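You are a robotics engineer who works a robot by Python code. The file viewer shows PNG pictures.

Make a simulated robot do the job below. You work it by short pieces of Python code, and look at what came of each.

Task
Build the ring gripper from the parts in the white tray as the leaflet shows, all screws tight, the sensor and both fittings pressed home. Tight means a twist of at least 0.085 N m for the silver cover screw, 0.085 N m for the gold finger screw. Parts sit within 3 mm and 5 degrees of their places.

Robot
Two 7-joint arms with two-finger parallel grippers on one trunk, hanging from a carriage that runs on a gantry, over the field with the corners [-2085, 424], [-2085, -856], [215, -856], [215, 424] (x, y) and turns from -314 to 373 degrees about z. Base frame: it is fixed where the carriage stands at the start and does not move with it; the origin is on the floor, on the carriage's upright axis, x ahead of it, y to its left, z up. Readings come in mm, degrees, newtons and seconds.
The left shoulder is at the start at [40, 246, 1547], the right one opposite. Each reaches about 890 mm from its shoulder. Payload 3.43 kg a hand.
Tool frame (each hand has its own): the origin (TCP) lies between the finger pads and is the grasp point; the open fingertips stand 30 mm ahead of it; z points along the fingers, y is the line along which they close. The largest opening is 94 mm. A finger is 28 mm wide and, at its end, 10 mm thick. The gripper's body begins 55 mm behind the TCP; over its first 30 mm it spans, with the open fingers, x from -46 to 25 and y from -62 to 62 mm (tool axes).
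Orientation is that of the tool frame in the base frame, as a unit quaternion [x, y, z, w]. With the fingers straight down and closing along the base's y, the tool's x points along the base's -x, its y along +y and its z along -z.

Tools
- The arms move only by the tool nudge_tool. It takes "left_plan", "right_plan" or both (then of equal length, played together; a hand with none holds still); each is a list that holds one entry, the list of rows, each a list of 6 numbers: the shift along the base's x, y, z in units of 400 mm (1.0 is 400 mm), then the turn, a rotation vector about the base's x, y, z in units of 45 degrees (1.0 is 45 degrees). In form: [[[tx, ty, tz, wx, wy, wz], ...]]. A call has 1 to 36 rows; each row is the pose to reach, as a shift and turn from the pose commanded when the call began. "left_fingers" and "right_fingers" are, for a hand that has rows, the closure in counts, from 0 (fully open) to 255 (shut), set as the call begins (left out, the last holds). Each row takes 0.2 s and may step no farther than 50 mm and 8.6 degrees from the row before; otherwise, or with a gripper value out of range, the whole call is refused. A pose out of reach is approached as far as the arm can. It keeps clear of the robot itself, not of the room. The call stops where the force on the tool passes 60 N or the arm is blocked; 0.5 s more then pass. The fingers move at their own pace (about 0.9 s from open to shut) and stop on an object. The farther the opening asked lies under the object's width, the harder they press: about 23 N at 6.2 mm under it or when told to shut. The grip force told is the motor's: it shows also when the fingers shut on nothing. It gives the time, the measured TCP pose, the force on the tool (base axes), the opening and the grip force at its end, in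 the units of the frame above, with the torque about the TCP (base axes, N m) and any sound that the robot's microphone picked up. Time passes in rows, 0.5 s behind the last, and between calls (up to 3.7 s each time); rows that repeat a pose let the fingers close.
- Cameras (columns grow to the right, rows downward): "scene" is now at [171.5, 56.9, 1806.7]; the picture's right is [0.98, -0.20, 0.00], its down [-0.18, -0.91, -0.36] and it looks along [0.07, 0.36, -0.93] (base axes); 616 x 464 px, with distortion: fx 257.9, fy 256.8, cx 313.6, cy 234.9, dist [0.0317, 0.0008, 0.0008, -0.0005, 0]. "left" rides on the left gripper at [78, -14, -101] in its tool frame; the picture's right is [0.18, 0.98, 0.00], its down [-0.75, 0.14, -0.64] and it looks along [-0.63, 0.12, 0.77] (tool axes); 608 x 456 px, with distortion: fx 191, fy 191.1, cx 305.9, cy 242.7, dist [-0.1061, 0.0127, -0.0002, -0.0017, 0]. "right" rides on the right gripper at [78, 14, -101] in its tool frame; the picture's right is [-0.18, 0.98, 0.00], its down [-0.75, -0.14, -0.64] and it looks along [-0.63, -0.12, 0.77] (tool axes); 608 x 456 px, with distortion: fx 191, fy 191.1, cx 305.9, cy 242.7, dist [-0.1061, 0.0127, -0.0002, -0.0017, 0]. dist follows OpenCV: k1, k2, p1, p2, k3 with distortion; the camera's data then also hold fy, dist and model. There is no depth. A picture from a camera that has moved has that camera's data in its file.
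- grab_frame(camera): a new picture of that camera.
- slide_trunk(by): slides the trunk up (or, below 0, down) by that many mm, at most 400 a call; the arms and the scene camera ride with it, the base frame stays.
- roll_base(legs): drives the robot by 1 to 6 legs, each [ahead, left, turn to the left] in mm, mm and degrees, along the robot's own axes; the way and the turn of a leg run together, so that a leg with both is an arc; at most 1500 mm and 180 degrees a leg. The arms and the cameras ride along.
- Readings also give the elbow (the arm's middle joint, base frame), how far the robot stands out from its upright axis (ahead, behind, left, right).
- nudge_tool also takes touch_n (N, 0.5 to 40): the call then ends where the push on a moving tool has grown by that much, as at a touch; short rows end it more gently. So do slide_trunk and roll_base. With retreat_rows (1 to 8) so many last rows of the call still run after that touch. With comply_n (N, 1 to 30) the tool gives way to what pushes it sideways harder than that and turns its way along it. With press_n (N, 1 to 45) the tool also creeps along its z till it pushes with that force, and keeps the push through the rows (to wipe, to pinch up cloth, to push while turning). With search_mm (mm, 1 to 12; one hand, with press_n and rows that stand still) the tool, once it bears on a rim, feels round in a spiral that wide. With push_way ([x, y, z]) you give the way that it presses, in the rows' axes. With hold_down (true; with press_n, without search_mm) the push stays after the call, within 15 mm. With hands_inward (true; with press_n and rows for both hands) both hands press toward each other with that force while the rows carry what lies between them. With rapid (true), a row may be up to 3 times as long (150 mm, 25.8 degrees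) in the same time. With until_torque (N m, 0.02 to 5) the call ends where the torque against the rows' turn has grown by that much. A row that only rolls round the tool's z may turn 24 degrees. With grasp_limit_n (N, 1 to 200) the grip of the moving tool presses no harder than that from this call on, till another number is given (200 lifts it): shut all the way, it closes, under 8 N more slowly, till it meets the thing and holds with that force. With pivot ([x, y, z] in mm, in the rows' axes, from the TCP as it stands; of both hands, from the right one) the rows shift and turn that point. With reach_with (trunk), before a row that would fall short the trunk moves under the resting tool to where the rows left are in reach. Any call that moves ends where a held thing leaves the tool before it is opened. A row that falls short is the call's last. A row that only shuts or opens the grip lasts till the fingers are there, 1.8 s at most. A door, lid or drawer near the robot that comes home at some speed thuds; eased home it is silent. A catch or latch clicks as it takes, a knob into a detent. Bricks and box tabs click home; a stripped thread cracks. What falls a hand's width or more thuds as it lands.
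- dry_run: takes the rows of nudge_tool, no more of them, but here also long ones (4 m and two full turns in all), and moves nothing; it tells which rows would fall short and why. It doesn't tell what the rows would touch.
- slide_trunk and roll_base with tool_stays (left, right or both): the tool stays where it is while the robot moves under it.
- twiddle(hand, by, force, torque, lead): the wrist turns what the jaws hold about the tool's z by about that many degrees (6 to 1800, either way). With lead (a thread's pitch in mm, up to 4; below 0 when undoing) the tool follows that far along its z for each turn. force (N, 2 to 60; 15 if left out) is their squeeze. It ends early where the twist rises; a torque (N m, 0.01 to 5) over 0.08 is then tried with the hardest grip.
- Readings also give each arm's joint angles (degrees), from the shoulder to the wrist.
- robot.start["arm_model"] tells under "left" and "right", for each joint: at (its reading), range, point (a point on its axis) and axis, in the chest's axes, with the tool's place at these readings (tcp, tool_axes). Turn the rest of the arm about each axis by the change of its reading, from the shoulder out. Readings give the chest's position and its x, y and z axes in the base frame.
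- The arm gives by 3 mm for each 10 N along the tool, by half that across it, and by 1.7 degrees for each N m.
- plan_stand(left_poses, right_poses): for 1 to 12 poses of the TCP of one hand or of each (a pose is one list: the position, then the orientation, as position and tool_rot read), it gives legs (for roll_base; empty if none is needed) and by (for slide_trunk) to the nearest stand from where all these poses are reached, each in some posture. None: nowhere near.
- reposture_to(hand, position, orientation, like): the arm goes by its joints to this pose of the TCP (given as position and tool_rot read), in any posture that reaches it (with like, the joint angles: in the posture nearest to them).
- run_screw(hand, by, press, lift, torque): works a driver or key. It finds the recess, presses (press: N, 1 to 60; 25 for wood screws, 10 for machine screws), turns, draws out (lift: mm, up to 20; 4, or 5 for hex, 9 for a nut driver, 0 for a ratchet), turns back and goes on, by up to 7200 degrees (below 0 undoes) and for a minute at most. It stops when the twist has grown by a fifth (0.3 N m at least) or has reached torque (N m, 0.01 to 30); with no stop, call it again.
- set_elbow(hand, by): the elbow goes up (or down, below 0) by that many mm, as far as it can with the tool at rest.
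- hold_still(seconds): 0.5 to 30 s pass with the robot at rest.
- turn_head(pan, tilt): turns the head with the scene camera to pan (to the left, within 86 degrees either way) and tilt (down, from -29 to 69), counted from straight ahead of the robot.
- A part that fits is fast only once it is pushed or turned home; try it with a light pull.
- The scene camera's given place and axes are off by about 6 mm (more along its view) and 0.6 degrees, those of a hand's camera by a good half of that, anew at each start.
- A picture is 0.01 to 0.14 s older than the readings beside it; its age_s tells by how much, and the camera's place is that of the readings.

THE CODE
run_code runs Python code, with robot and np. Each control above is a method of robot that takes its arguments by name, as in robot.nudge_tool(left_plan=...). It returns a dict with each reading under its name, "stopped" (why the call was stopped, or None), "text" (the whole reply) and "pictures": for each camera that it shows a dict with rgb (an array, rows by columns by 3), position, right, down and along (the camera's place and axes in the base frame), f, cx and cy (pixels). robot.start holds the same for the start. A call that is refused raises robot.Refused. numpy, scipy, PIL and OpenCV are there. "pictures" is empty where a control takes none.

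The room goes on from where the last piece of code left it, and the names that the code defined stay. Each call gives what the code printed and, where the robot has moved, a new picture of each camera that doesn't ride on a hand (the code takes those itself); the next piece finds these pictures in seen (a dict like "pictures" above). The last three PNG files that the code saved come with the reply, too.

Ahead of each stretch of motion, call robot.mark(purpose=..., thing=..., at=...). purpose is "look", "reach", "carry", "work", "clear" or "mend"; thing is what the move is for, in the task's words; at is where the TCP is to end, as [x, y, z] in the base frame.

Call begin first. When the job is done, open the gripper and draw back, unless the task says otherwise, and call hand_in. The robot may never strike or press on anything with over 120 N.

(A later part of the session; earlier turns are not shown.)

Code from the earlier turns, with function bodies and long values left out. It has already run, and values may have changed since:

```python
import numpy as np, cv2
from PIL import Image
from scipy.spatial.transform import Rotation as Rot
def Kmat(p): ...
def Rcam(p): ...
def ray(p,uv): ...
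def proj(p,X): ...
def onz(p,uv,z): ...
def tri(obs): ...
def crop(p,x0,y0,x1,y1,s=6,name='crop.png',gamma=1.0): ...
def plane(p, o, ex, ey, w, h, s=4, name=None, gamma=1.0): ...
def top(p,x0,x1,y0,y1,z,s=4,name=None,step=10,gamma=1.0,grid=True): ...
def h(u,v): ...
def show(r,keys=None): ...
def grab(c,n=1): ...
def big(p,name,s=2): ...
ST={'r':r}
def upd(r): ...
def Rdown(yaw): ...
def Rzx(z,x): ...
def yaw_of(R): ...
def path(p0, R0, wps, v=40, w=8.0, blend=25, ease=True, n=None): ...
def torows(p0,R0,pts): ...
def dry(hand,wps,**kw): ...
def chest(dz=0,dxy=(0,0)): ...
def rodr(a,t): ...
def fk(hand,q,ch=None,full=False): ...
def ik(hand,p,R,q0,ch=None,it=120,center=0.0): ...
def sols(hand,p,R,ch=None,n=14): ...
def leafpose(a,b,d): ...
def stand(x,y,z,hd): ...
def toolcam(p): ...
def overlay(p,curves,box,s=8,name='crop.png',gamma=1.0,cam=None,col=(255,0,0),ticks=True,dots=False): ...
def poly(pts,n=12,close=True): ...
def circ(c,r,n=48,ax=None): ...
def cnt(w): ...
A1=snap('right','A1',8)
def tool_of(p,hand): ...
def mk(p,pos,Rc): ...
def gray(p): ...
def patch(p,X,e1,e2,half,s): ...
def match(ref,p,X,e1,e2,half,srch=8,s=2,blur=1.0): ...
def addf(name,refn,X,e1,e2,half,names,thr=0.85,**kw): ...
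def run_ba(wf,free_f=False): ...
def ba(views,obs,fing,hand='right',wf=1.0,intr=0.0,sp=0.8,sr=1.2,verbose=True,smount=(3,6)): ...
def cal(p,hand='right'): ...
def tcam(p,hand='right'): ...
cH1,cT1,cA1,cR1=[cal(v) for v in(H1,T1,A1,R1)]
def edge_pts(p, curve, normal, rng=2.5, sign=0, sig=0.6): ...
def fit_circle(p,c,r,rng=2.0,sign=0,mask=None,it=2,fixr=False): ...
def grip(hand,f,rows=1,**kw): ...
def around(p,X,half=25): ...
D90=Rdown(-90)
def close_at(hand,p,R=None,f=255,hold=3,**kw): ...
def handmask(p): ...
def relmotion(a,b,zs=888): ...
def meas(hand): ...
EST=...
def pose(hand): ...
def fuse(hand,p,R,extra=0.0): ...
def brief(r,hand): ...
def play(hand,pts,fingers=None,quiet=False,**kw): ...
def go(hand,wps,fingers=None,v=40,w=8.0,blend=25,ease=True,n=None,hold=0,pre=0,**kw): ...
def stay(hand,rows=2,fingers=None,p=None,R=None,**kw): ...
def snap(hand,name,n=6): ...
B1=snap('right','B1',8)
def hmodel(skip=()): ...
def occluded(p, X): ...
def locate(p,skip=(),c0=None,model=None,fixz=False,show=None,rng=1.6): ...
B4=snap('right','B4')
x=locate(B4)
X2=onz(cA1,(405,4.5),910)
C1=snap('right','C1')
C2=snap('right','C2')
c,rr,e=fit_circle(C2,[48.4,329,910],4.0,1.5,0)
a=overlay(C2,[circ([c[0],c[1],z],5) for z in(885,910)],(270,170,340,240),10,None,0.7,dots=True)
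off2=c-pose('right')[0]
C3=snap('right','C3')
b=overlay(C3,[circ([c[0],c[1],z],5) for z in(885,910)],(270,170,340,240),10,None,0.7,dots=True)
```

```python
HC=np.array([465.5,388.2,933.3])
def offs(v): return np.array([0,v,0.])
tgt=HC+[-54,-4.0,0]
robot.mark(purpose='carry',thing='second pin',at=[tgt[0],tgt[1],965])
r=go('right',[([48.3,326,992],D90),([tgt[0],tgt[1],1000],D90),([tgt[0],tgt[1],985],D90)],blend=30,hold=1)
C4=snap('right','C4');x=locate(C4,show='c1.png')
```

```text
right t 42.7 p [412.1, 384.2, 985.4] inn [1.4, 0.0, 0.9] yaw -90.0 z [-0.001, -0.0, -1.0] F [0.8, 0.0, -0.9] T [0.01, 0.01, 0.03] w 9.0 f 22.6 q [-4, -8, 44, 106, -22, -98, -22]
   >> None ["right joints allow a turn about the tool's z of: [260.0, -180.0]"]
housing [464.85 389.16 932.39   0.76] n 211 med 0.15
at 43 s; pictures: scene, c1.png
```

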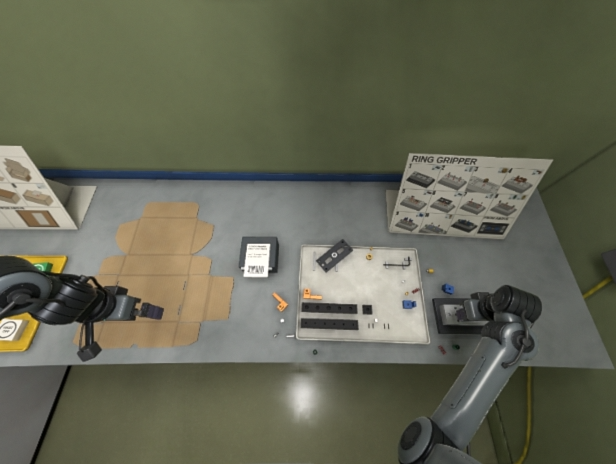

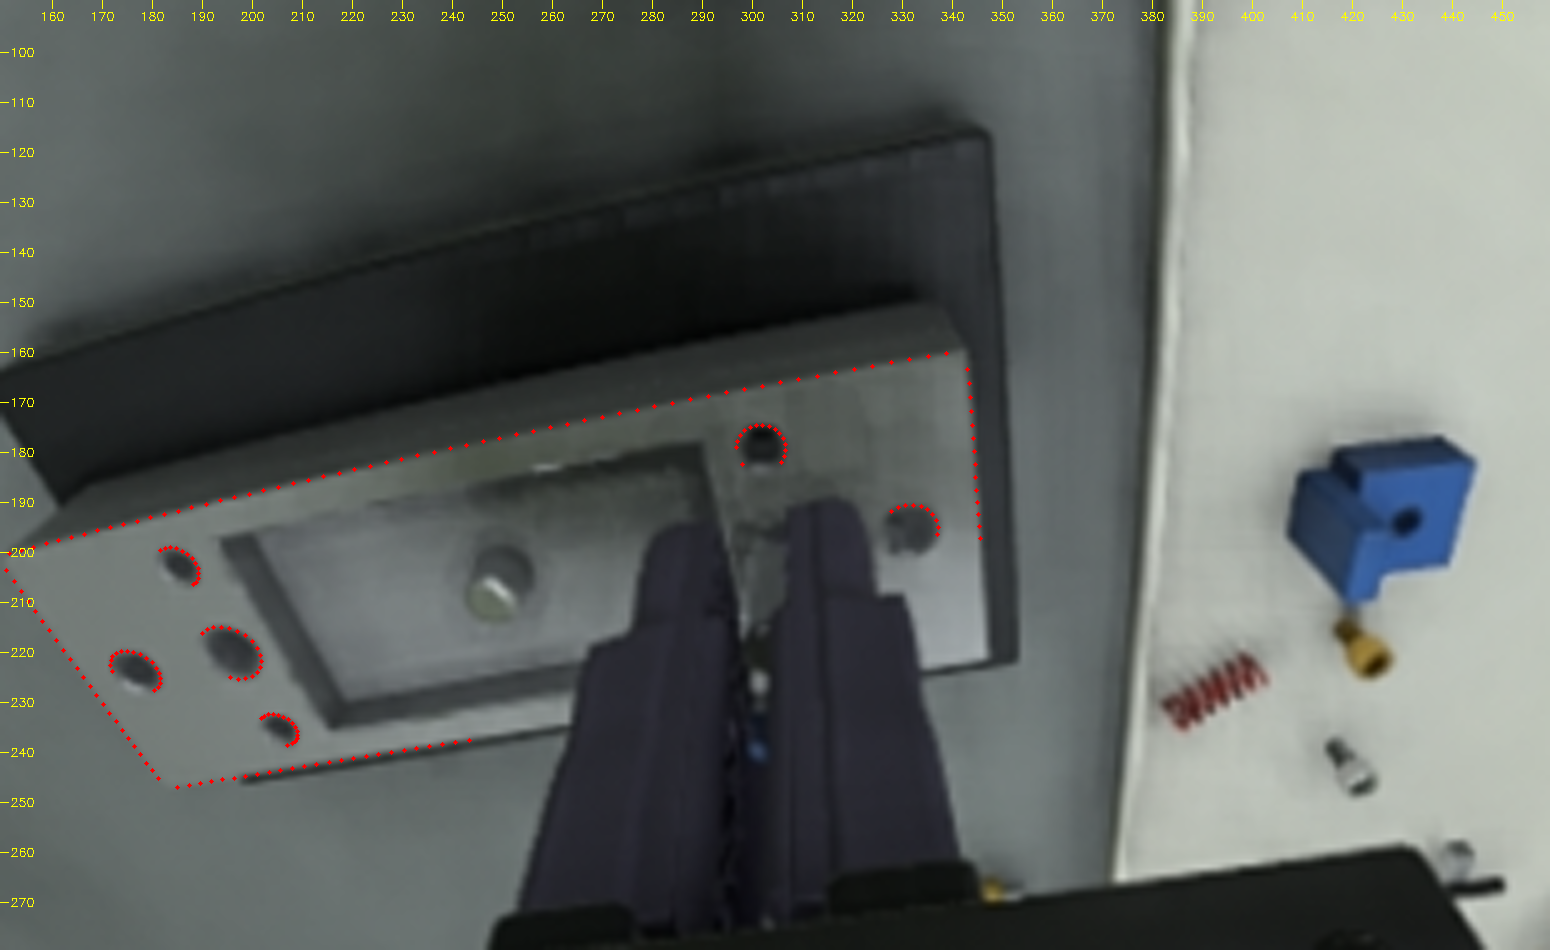

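```python
def reloc(hand,x,gain=1.0):
    EST[hand]['p']=EST[hand]['p']-gain*(x[:3]-HC); EST[hand]['v']=np.ones(3)*0.03
reloc('right',x)
robot.mark(purpose='work',thing='second pin',at=[tgt[0],tgt[1],965])
r=go('right',[([tgt[0],tgt[1]-0.2,982],D90),([tgt[0],tgt[1]-0.2,961],D90)],v=3,blend=1,ease=False,touch_n=10)
C5=snap('right','C5');x=locate(C5,skip=(1,));print('true z',pose('right')[0]-(x[:3]-HC))
```

```text
right t 45.1 p [411.5, 384.0, 966.4] inn [-0.8, 0.8, 0.1] yaw -90.0 z [-0.0, -0.0, -1.0] F [-0.7, 0.3, 0.3] T [-0.01, 0.0, 0.02] w 9.0 f 22.6 q [-5, -7, 42, 102, -22, -94, -21]
   >> stopped in row 9 (right hand): the force on the tool changed by as much as was asked; the commanded pose now lies on the row's line, as far along as the tool got ["right joints allow a turn about the tool's z of: [260.0, -190.0]", "stopped in row 9 (right hand): the force on the tool changed by as much as was asked; the commanded pose now lies on the row's line, as far along as the tool got"]
housing [465.73 387.75 934.1    2.08] n 191 med 0.14
true z [411.28 384.46 965.61]
at 45 s; pictures: scene
```

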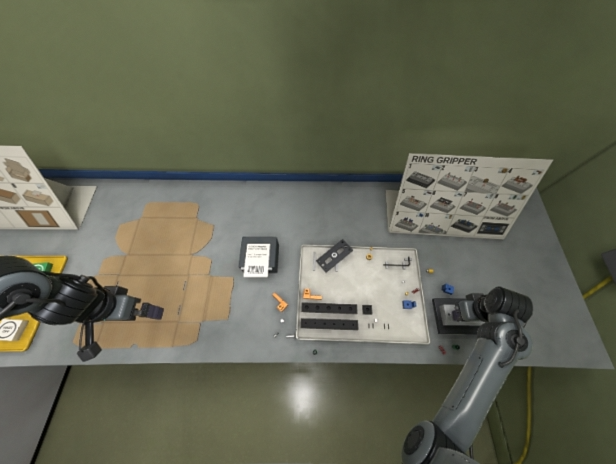

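```python
reloc('right',x,0.7)
a=top(C1,-180,-60,290,400,888,6,None,10,grid=False);b=top(cR1,-180,-60,290,400,888,6,None,10,grid=False)
Image.fromarray(np.hstack([a,b])).save('t1.png')
D180=Rdown(180)
RH=Rzx([0,1,0],[0,0,1])
dry('right',[([411,384,1000],D90),([-122,327,975],Rdown(-179)),([-122,327,914],Rdown(-179))])
q=np.array(ST['r']['right_joint angles'])
for nm,p,R in[('mid',[150,350,1000],Rdown(-135)),('pick',[-122,327,914],Rdown(-179)),('up',[-122,327,1000],Rdown(-179)),('mid',[200,340,1020],Rot.from_rotvec((RH*D180.inv()).as_rotvec()/2)*D180),('ins',[519.5,362,990],RH),('ins',[519.5,362,950],RH)]:
    q,e,m=ik('right',np.array(p,float),R,q,center=0.3);pts=fk('right',q,full=True)[2];print(nm,np.round(q),round(e,1),round(m),'elbow',np.round(pts[3]),'j5',np.round(pts[4]))
```

```text
18 rows: every row is in reach
mid [-21.  14. -25. 121.  30. -97.  43.] 0.0 18 elbow [ 281.   21. 1182.] j5 [ 148.  272. 1181.]
pick [ -2.  -7. -60.  80.  44. -83. 106.] 0.0 16 elbow [ 145.  118. 1168.] j5 [ -99.  253. 1113.]
up [   8.    0.  -71.   96.   44. -101.  117.] 0.0 14 elbow [ 183.  167. 1168.] j5 [ -86.  259. 1175.]
mid [-45.  -6.  23. 125. -49. -27. 154.] 0.0 17 elbow [ 185. -105. 1241.] j5 [ 298.  146. 1166.]
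ins [-14.  11.  64.  57. -73.  27. 159.] 0.0 11 elbow [ 303.   44. 1182.] j5 [ 532.  102. 1023.]
ins [-12.  20.  54.  37. -73.  38. 149.] 0.0 11 elbow [ 350.   65. 1195.] j5 [544. 111. 992.]
at 45 s; pictures: scene, t1.png
```

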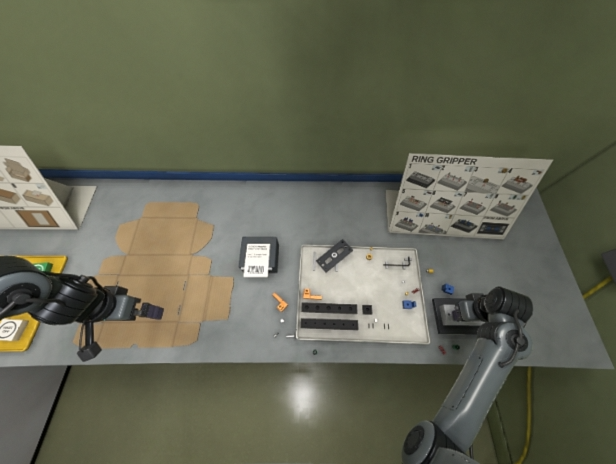

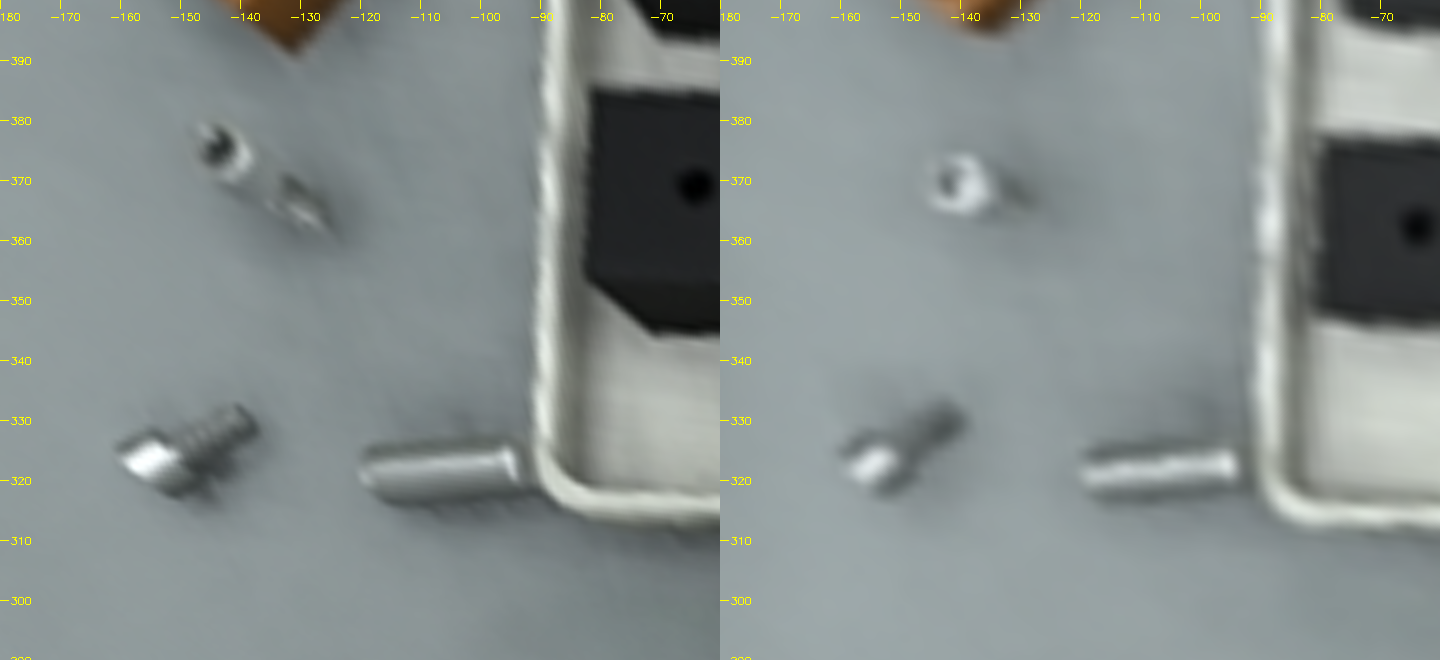

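```python
robot.mark(purpose='reach',thing='third pin',at=[-122,321,914])
Rp=Rdown(-177)
r=go('right',[([411.5,384,1000],D90),([-110,322,985],Rp),([-116,321,958],Rp)],fingers=cnt(24),pre=2,blend=30,hold=1)
E1=snap('right','E1');big(E1,'right.png')
top(E1,-180,-60,280,390,888,10,'t1.png',10,grid=False);
```

```text
right t 49.9 p [-115.3, 321.3, 959.2] inn [1.2, 0.6, 2.0] yaw -177.0 z [-0.001, -0.001, -1.0] F [0.3, 0.3, -0.7] T [0.01, 0.02, -0.02] w 23.8 f 0.2 q [1, 1, -62, 93, 20, -93, 129]
   >> None ["right joints allow a turn about the tool's z of: [90.0, -360.0]"]
at 50 s; pictures: scene, right.png, t1.png
```

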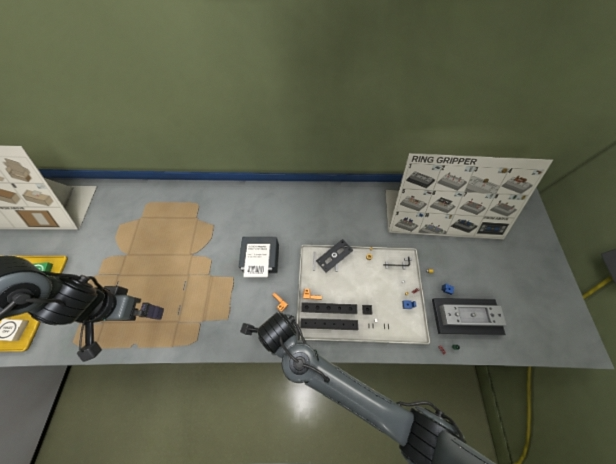

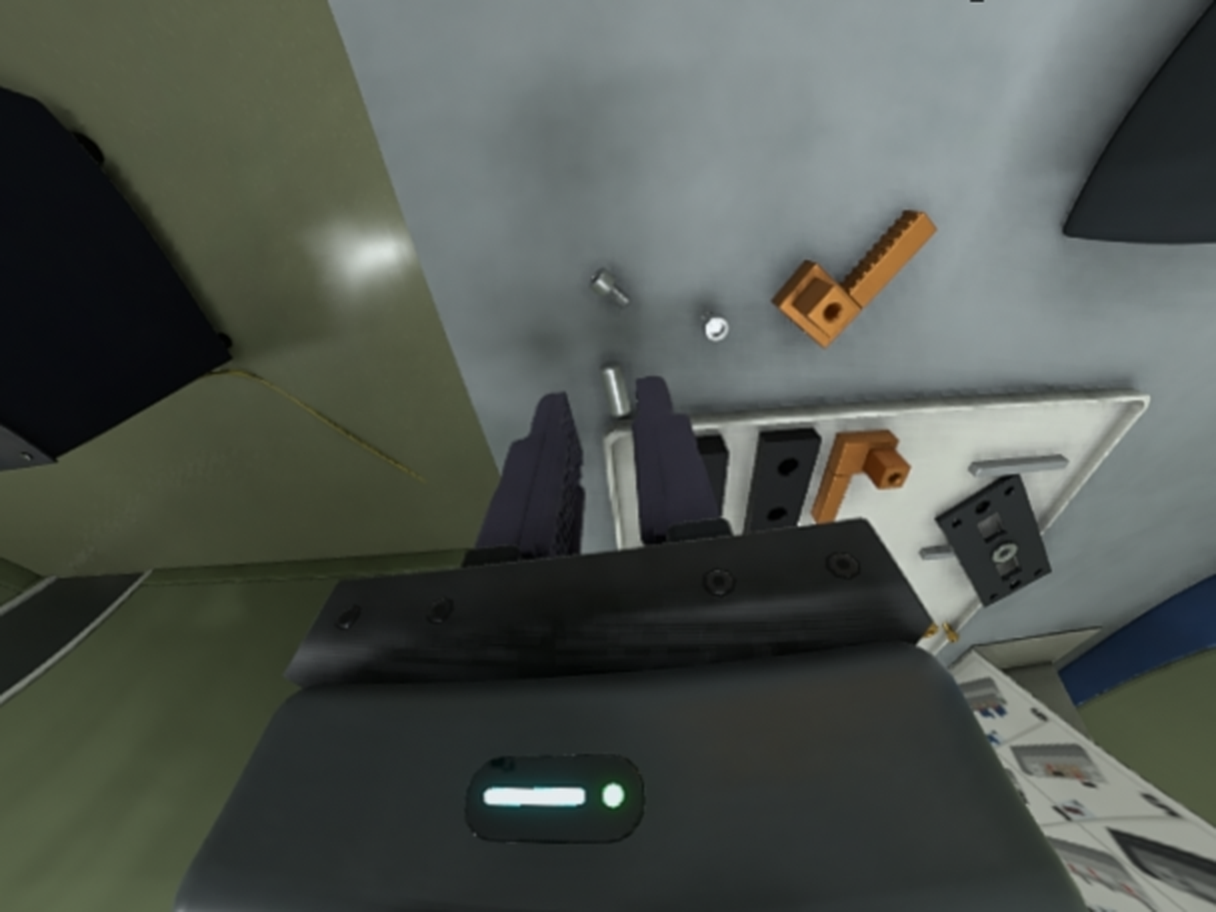

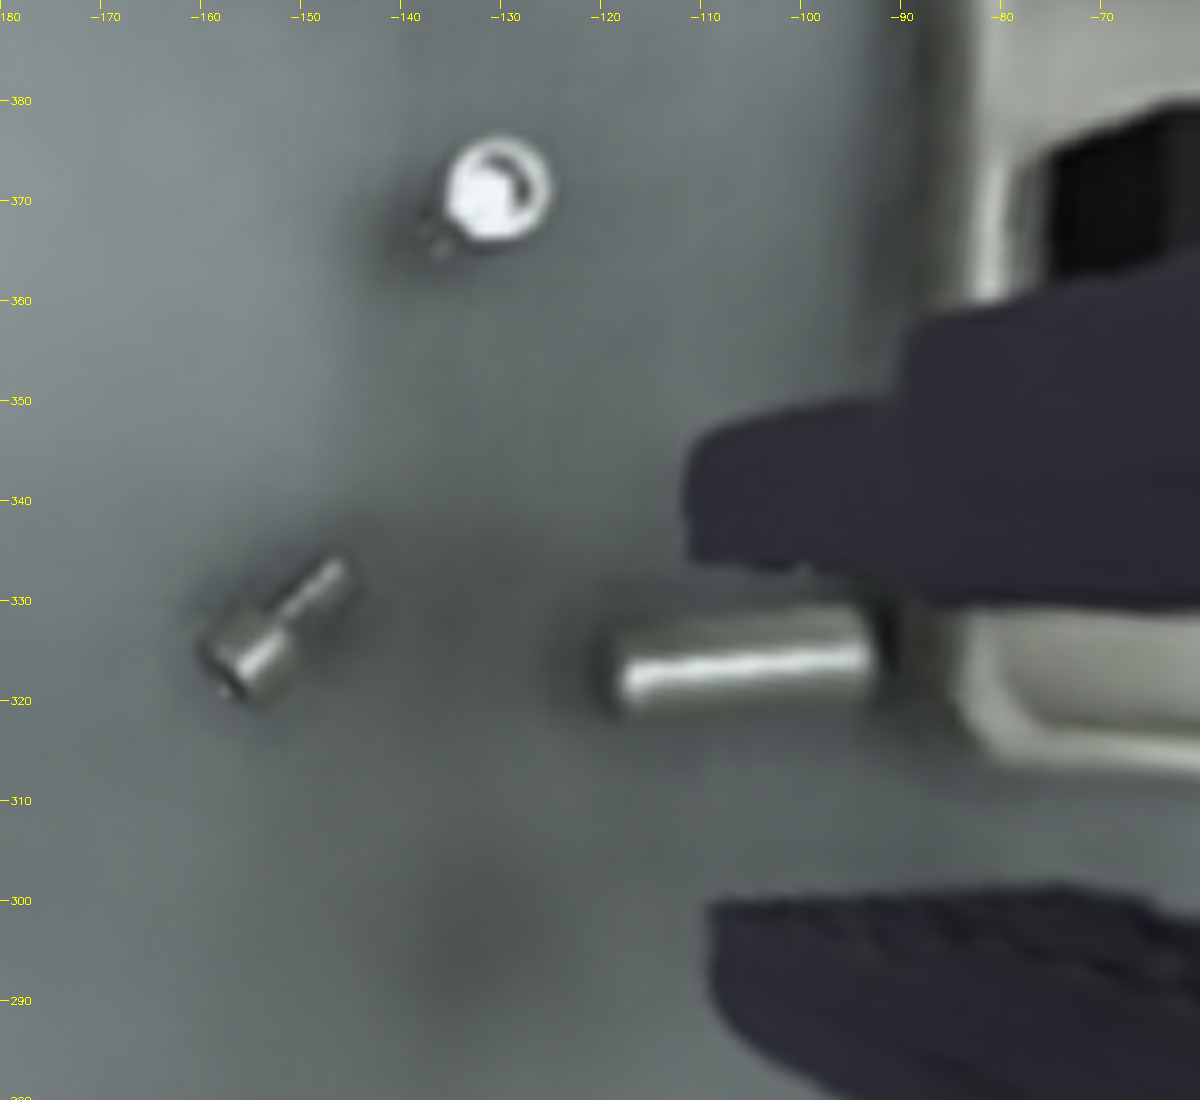

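```python
Rp=Rdown(-176.2)
r=go('right',[([-122.5,323.1,922],Rp)],v=20)
r=go('right',[([-122.5,323.1,909],Rp)],v=2,ease=False,touch_n=3)
E2=snap('right','E2');print(meas('right')[0])
top(E2,-170,-70,290,380,pose('right')[0][2]-25,10,'t1.png',10,grid=False);
```

```text
right t 51.1 p [-122.7, 323.2, 922.1] inn [-0.5, 0.1, 0.2] yaw -176.3 z [-0.0, -0.0, -1.0] F [-0.2, 0.0, 0.5] T [0.03, -0.01, 0.0] w 23.8 f 0.1 q [0, -2, -60, 85, 20, -86, 127]
   >> None ["right joints allow a turn about the tool's z of: [80.0, -360.0]"]
right t 53.3 p [-122.5, 323.2, 910.3] inn [0.0, 0.3, -0.0] yaw -176.2 z [-0.0, 0.0, -1.0] F [0.2, 0.6, 0.1] T [0.01, -0.02, 0.0] w 23.8 f 0.0 q [-1, -3, -60, 83, 19, -84, 126]
   >> stopped in row 7 (right hand): the force on the tool changed by as much as was asked; the commanded pose now lies on the row's line, as far along as the tool got ["right joints allow a turn about the tool's z of: [60.0, -360.0]", "stopped in row 7 (right hand): the force on the tool changed by as much as was asked; the commanded pose now lies on the row's line, as far along as the tool got"]
[-122.48  323.41  910.3 ]
at 53 s; pictures: scene, t1.png
```

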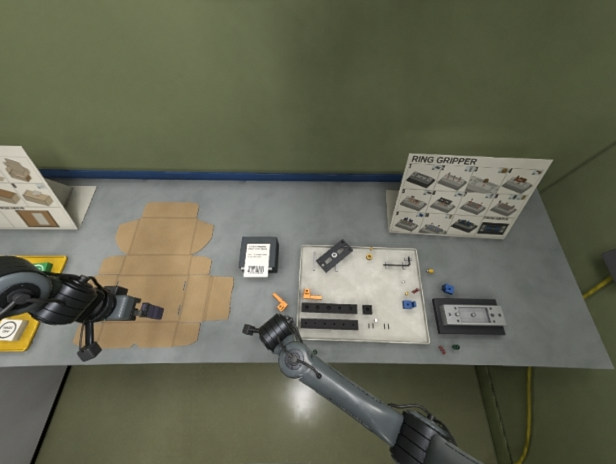

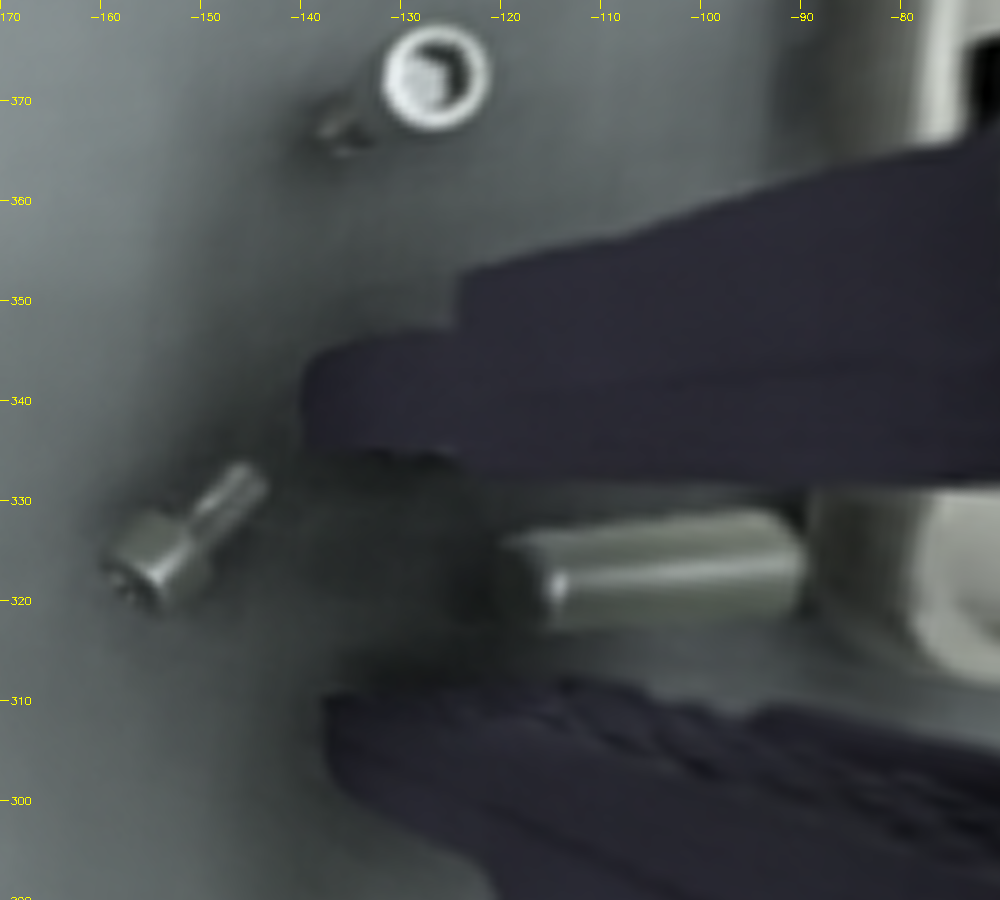

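```python
p,R=pose('right')
r=stay('right',3,255,p=p+[0.3,0,0.7])
E3=snap('right','E3')
pinT=np.array([-29.5,0,25.7])  # free end of the pin, tool frame
def T2W(p,X): return p['t']+p['R'].apply(X)
AXX=(np.array([0,1.,0]),np.array([0,0,1.]))
a=overlay(E3,[T2W(E3,circ([x_,0,25.7],5,ax=AXX)) for x_ in(-29.5,-4.5)],(270,180,340,260),10,'c1.png',0.7,dots=True)
hole=HC+[54,0,0]
pI=hole-RH.apply(pinT);print(pI)
Rmid=Rot.from_rotvec((RH*Rp.inv()).as_rotvec()/2)*Rp
wps=[(p+[0,0,70],Rp),([200,345,1030],Rmid),([pI[0],pI[1],1010],RH),(pI+[0,0,12],RH)]
dry('right',wps)
```

```text
right t 54.4 p [-122.3, 323.3, 910.6] inn [-0.3, 0.2, -0.7] yaw -176.2 z [-0.001, 0.0, -1.0] F [-0.9, 0.1, -0.3] T [-0.01, -0.01, 0.02] w 8.9 f 22.3 q [-1, -3, -60, 83, 19, -84, 126]
   >> None ["right joints allow a turn about the tool's z of: [60.0, -360.0]"]
[519.5 362.5 962.8]
21 rows: every row is in reach
at 54 s; pictures: scene, c1.png
```

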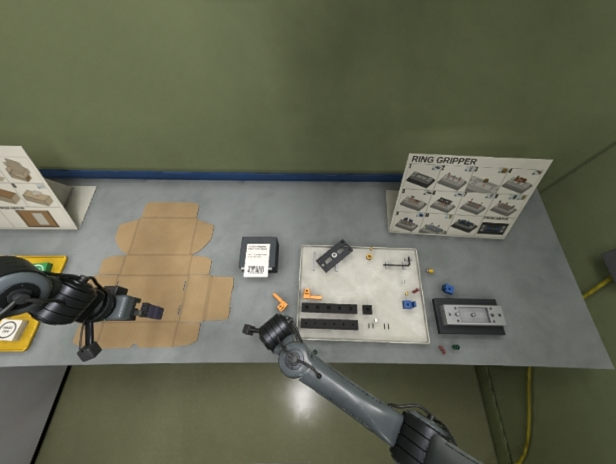

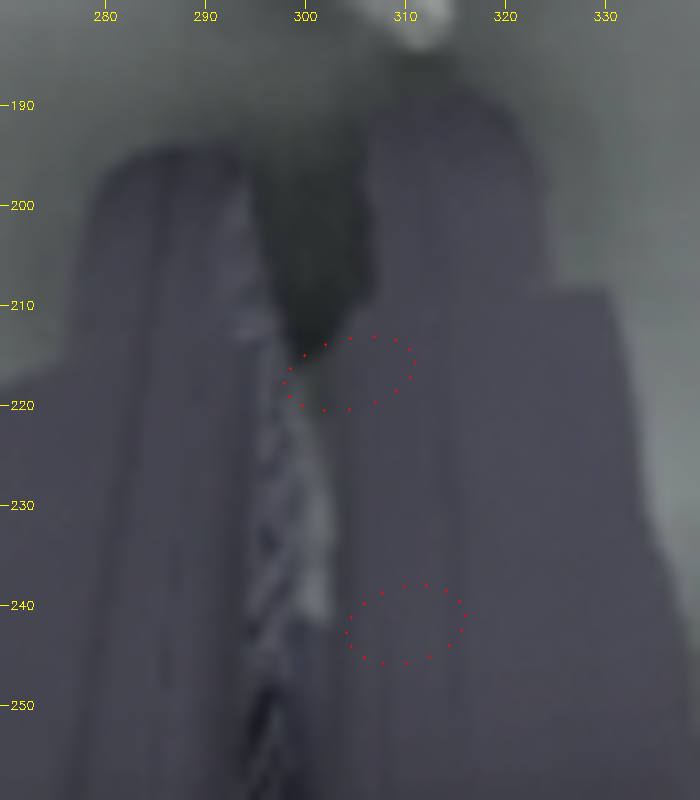

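```python
robot.mark(purpose='carry',thing='third pin',at=(pI+[0,0,-13]).tolist())
r=go('right',wps,blend=30,hold=1,w=7)
E4=snap('right','E4');big(E4,'right.png')
top(E4,370,570,330,440,933.3,7,'t1.png',10,grid=False);
```

```text
right t 59.3 p [518.3, 363.0, 974.4] inn [-1.7, 0.6, -0.5] yaw 130.8 z [0.002, 1.0, -0.001] F [-0.4, 0.2, -0.1] T [0.01, 0.0, 0.03] w 8.9 f 23.0 q [-18, 14, 52, 56, -63, 37, 164]
   >> None ["right joints allow a turn about the tool's z of: [20.0, -360.0]"]
at 59 s; pictures: scene, right.png, t1.png
```

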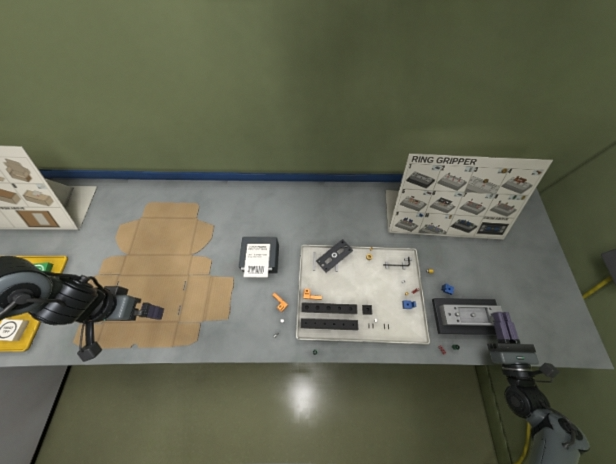

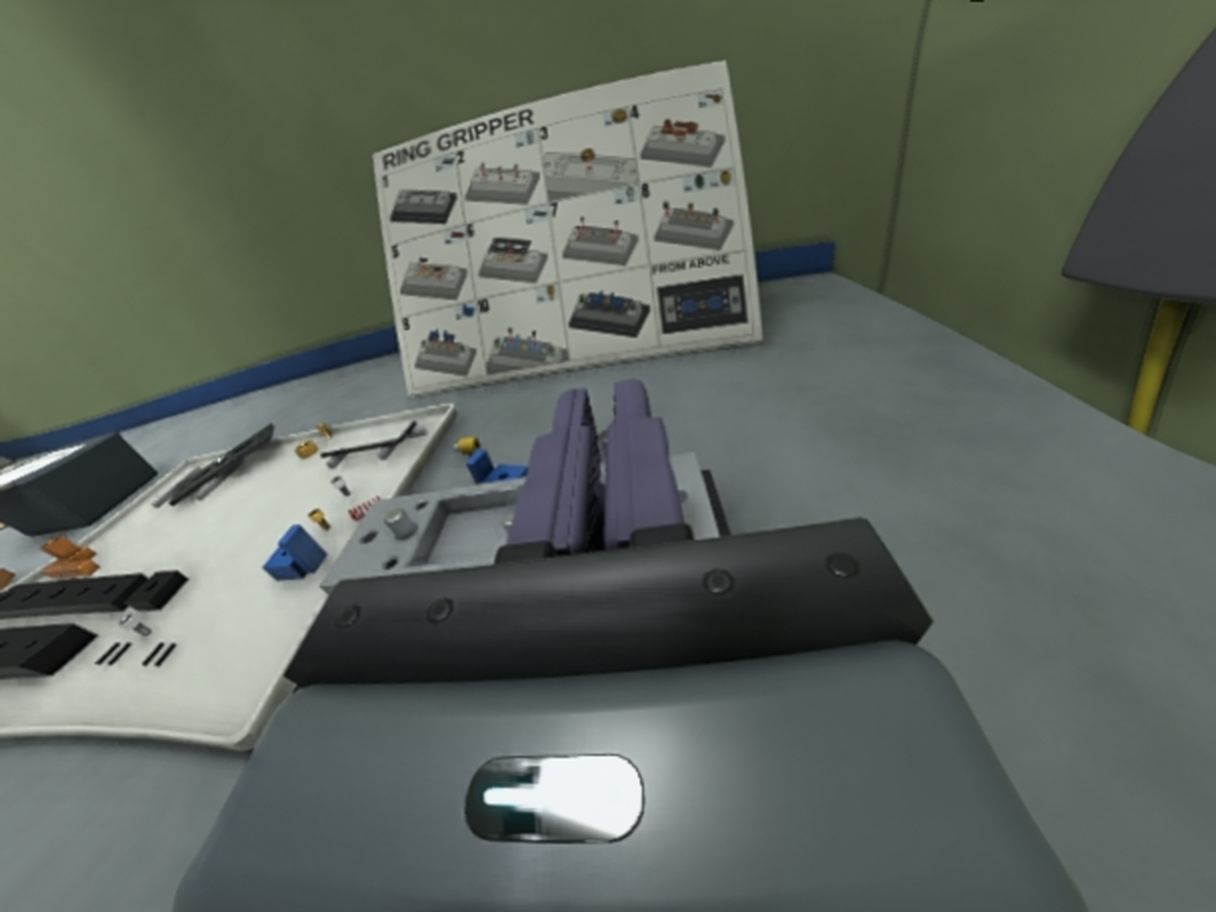

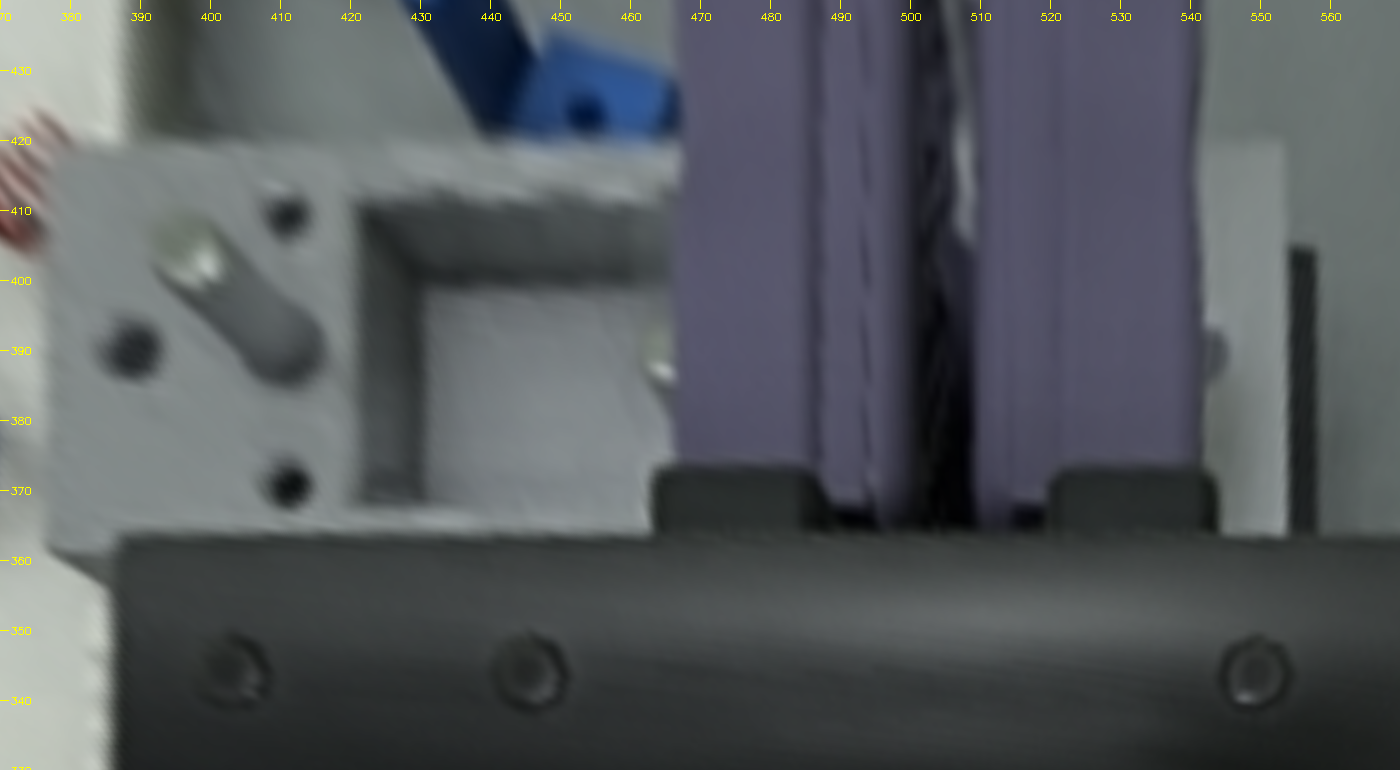

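```python
x=locate(E4,skip=(1,),c0=[465,389.6,933.9],show='c1.png')
reloc('right',np.array([465.0,389.6,933.9]))
robot.mark(purpose='work',thing='third pin',at=(pI+[0,0,-13]).tolist())
r=go('right',[(pI+[0,0,4],RH)],v=4)
r=go('right',[(pI+[0,0,-15],RH)],v=2,ease=False,touch_n=4)
E5=snap('right','E5');big(E5,'right.png')
```

```text
housing [463.5  391.68 932.74   2.21] n 54 med 0.23
right t 60.3 p [519.4, 362.6, 966.8] inn [-0.8, 0.9, 0.1] yaw 122.5 z [0.001, 1.0, -0.001] F [0.0, -0.3, 0.2] T [-0.03, 0.01, -0.03] w 8.9 f 22.8 q [-16, 15, 53, 52, -66, 37, 160]
   >> None ["right joints allow a turn about the tool's z of: [20.0, -360.0]"]
right t 63.2 p [519.5, 362.5, 949.4] inn [0.2, 0.2, -0.0] yaw 156.0 z [0.001, 1.0, -0.0] F [0.4, 1.0, -0.2] T [0.02, -0.02, 0.0] w 8.9 f 23.0 q [-15, 19, 48, 44, -65, 42, 157]
   >> stopped in row 10 (right hand): the force on the tool changed by as much as was asked; the commanded pose now lies on the row's line, as far along as the tool got ["right joints allow a turn about the tool's z of: [30.0, -360.0]", "stopped in row 10 (right hand): the force on the tool changed by as much as was asked; the commanded pose now lies on the row's line, as far along as the tool got"]
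at 63 s; pictures: scene, c1.png, right.png
```

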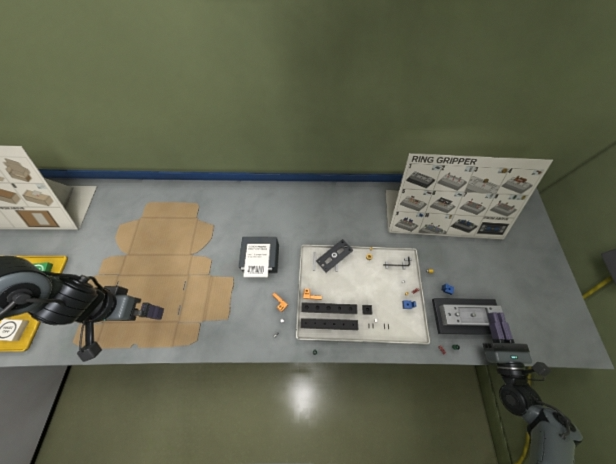

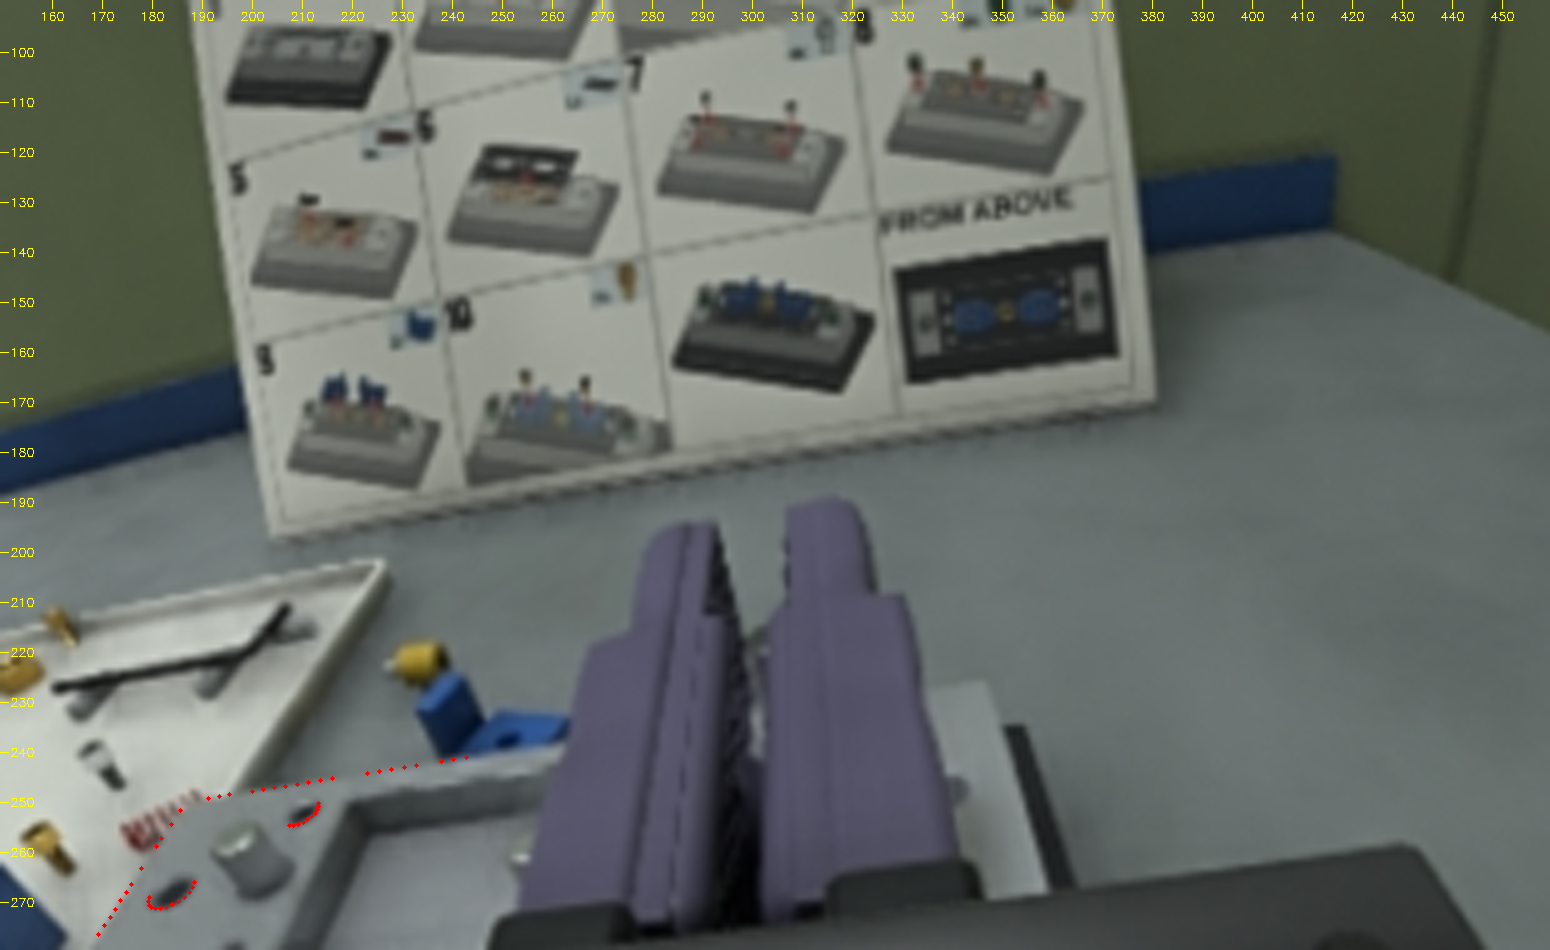

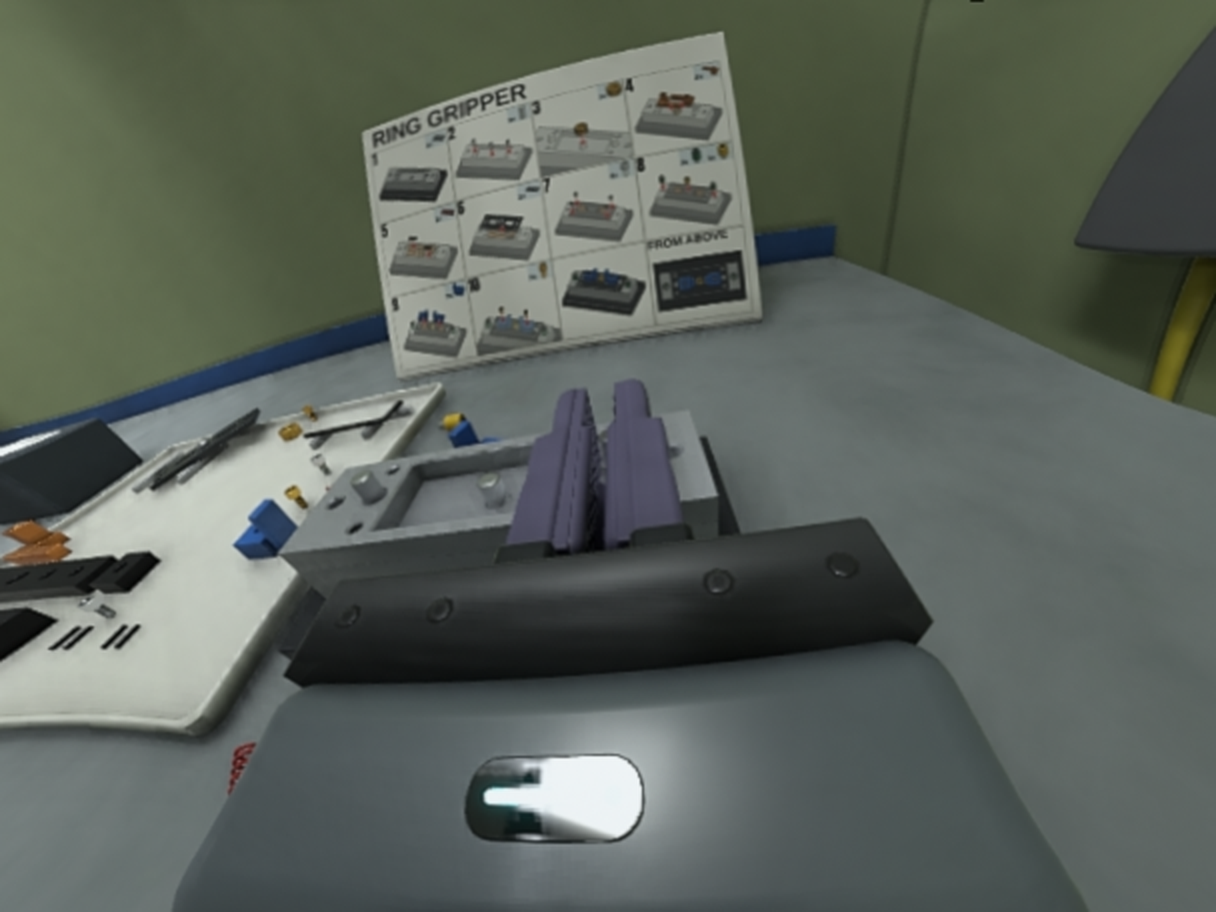

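```python
Xg,e=tri([(cT1,h(689,484)),(cH1,h(1003,461)),(cR1,h(630,458)),(B1,h(1005,544))]);print(Xg,e)
Rg=Rdown(-105)
Rm1=Rot.from_rotvec((RH*Rdown(-150).inv()).as_rotvec()/2)*Rdown(-150)
p,_=pose('right')
wps=[(p+[0,-3,50],RH),([380,430,1040],Rm1),([Xg[0],Xg[1]-3,985],Rg),([Xg[0],Xg[1]-3,958],Rg)]
dry('right',wps,w=7)
robot.mark(purpose='reach',thing='gear',at=[Xg[0],Xg[1],918])
r=go('right',wps,fingers=cnt(34),pre=2,w=7,hold=1)
G1=snap('right','G1');big(G1,'right.png')
top(G1,120,220,550,640,896,12,'t1.png',10,grid=False);
```

```text
[165.42 587.73 890.51] [array([ 0.4, -1.3]), array([0.2, 0.6]), array([-0.1, -0.1]), array([-0.3,  0.6])]
29 rows: every row is in reach
right t 70.3 p [165.8, 584.9, 958.8] inn [0.6, 0.3, 1.1] yaw -105.0 z [-0.0, 0.0, -1.0] F [0.2, 0.2, -0.6] T [0.0, -0.05, 0.0] w 33.9 f 0.0 q [48, 24, -64, 61, -73, -34, 127]
   >> None ["right joints allow a turn about the tool's z of: [220.0, -340.0]"]
at 70 s; pictures: scene, right.png, t1.png
```

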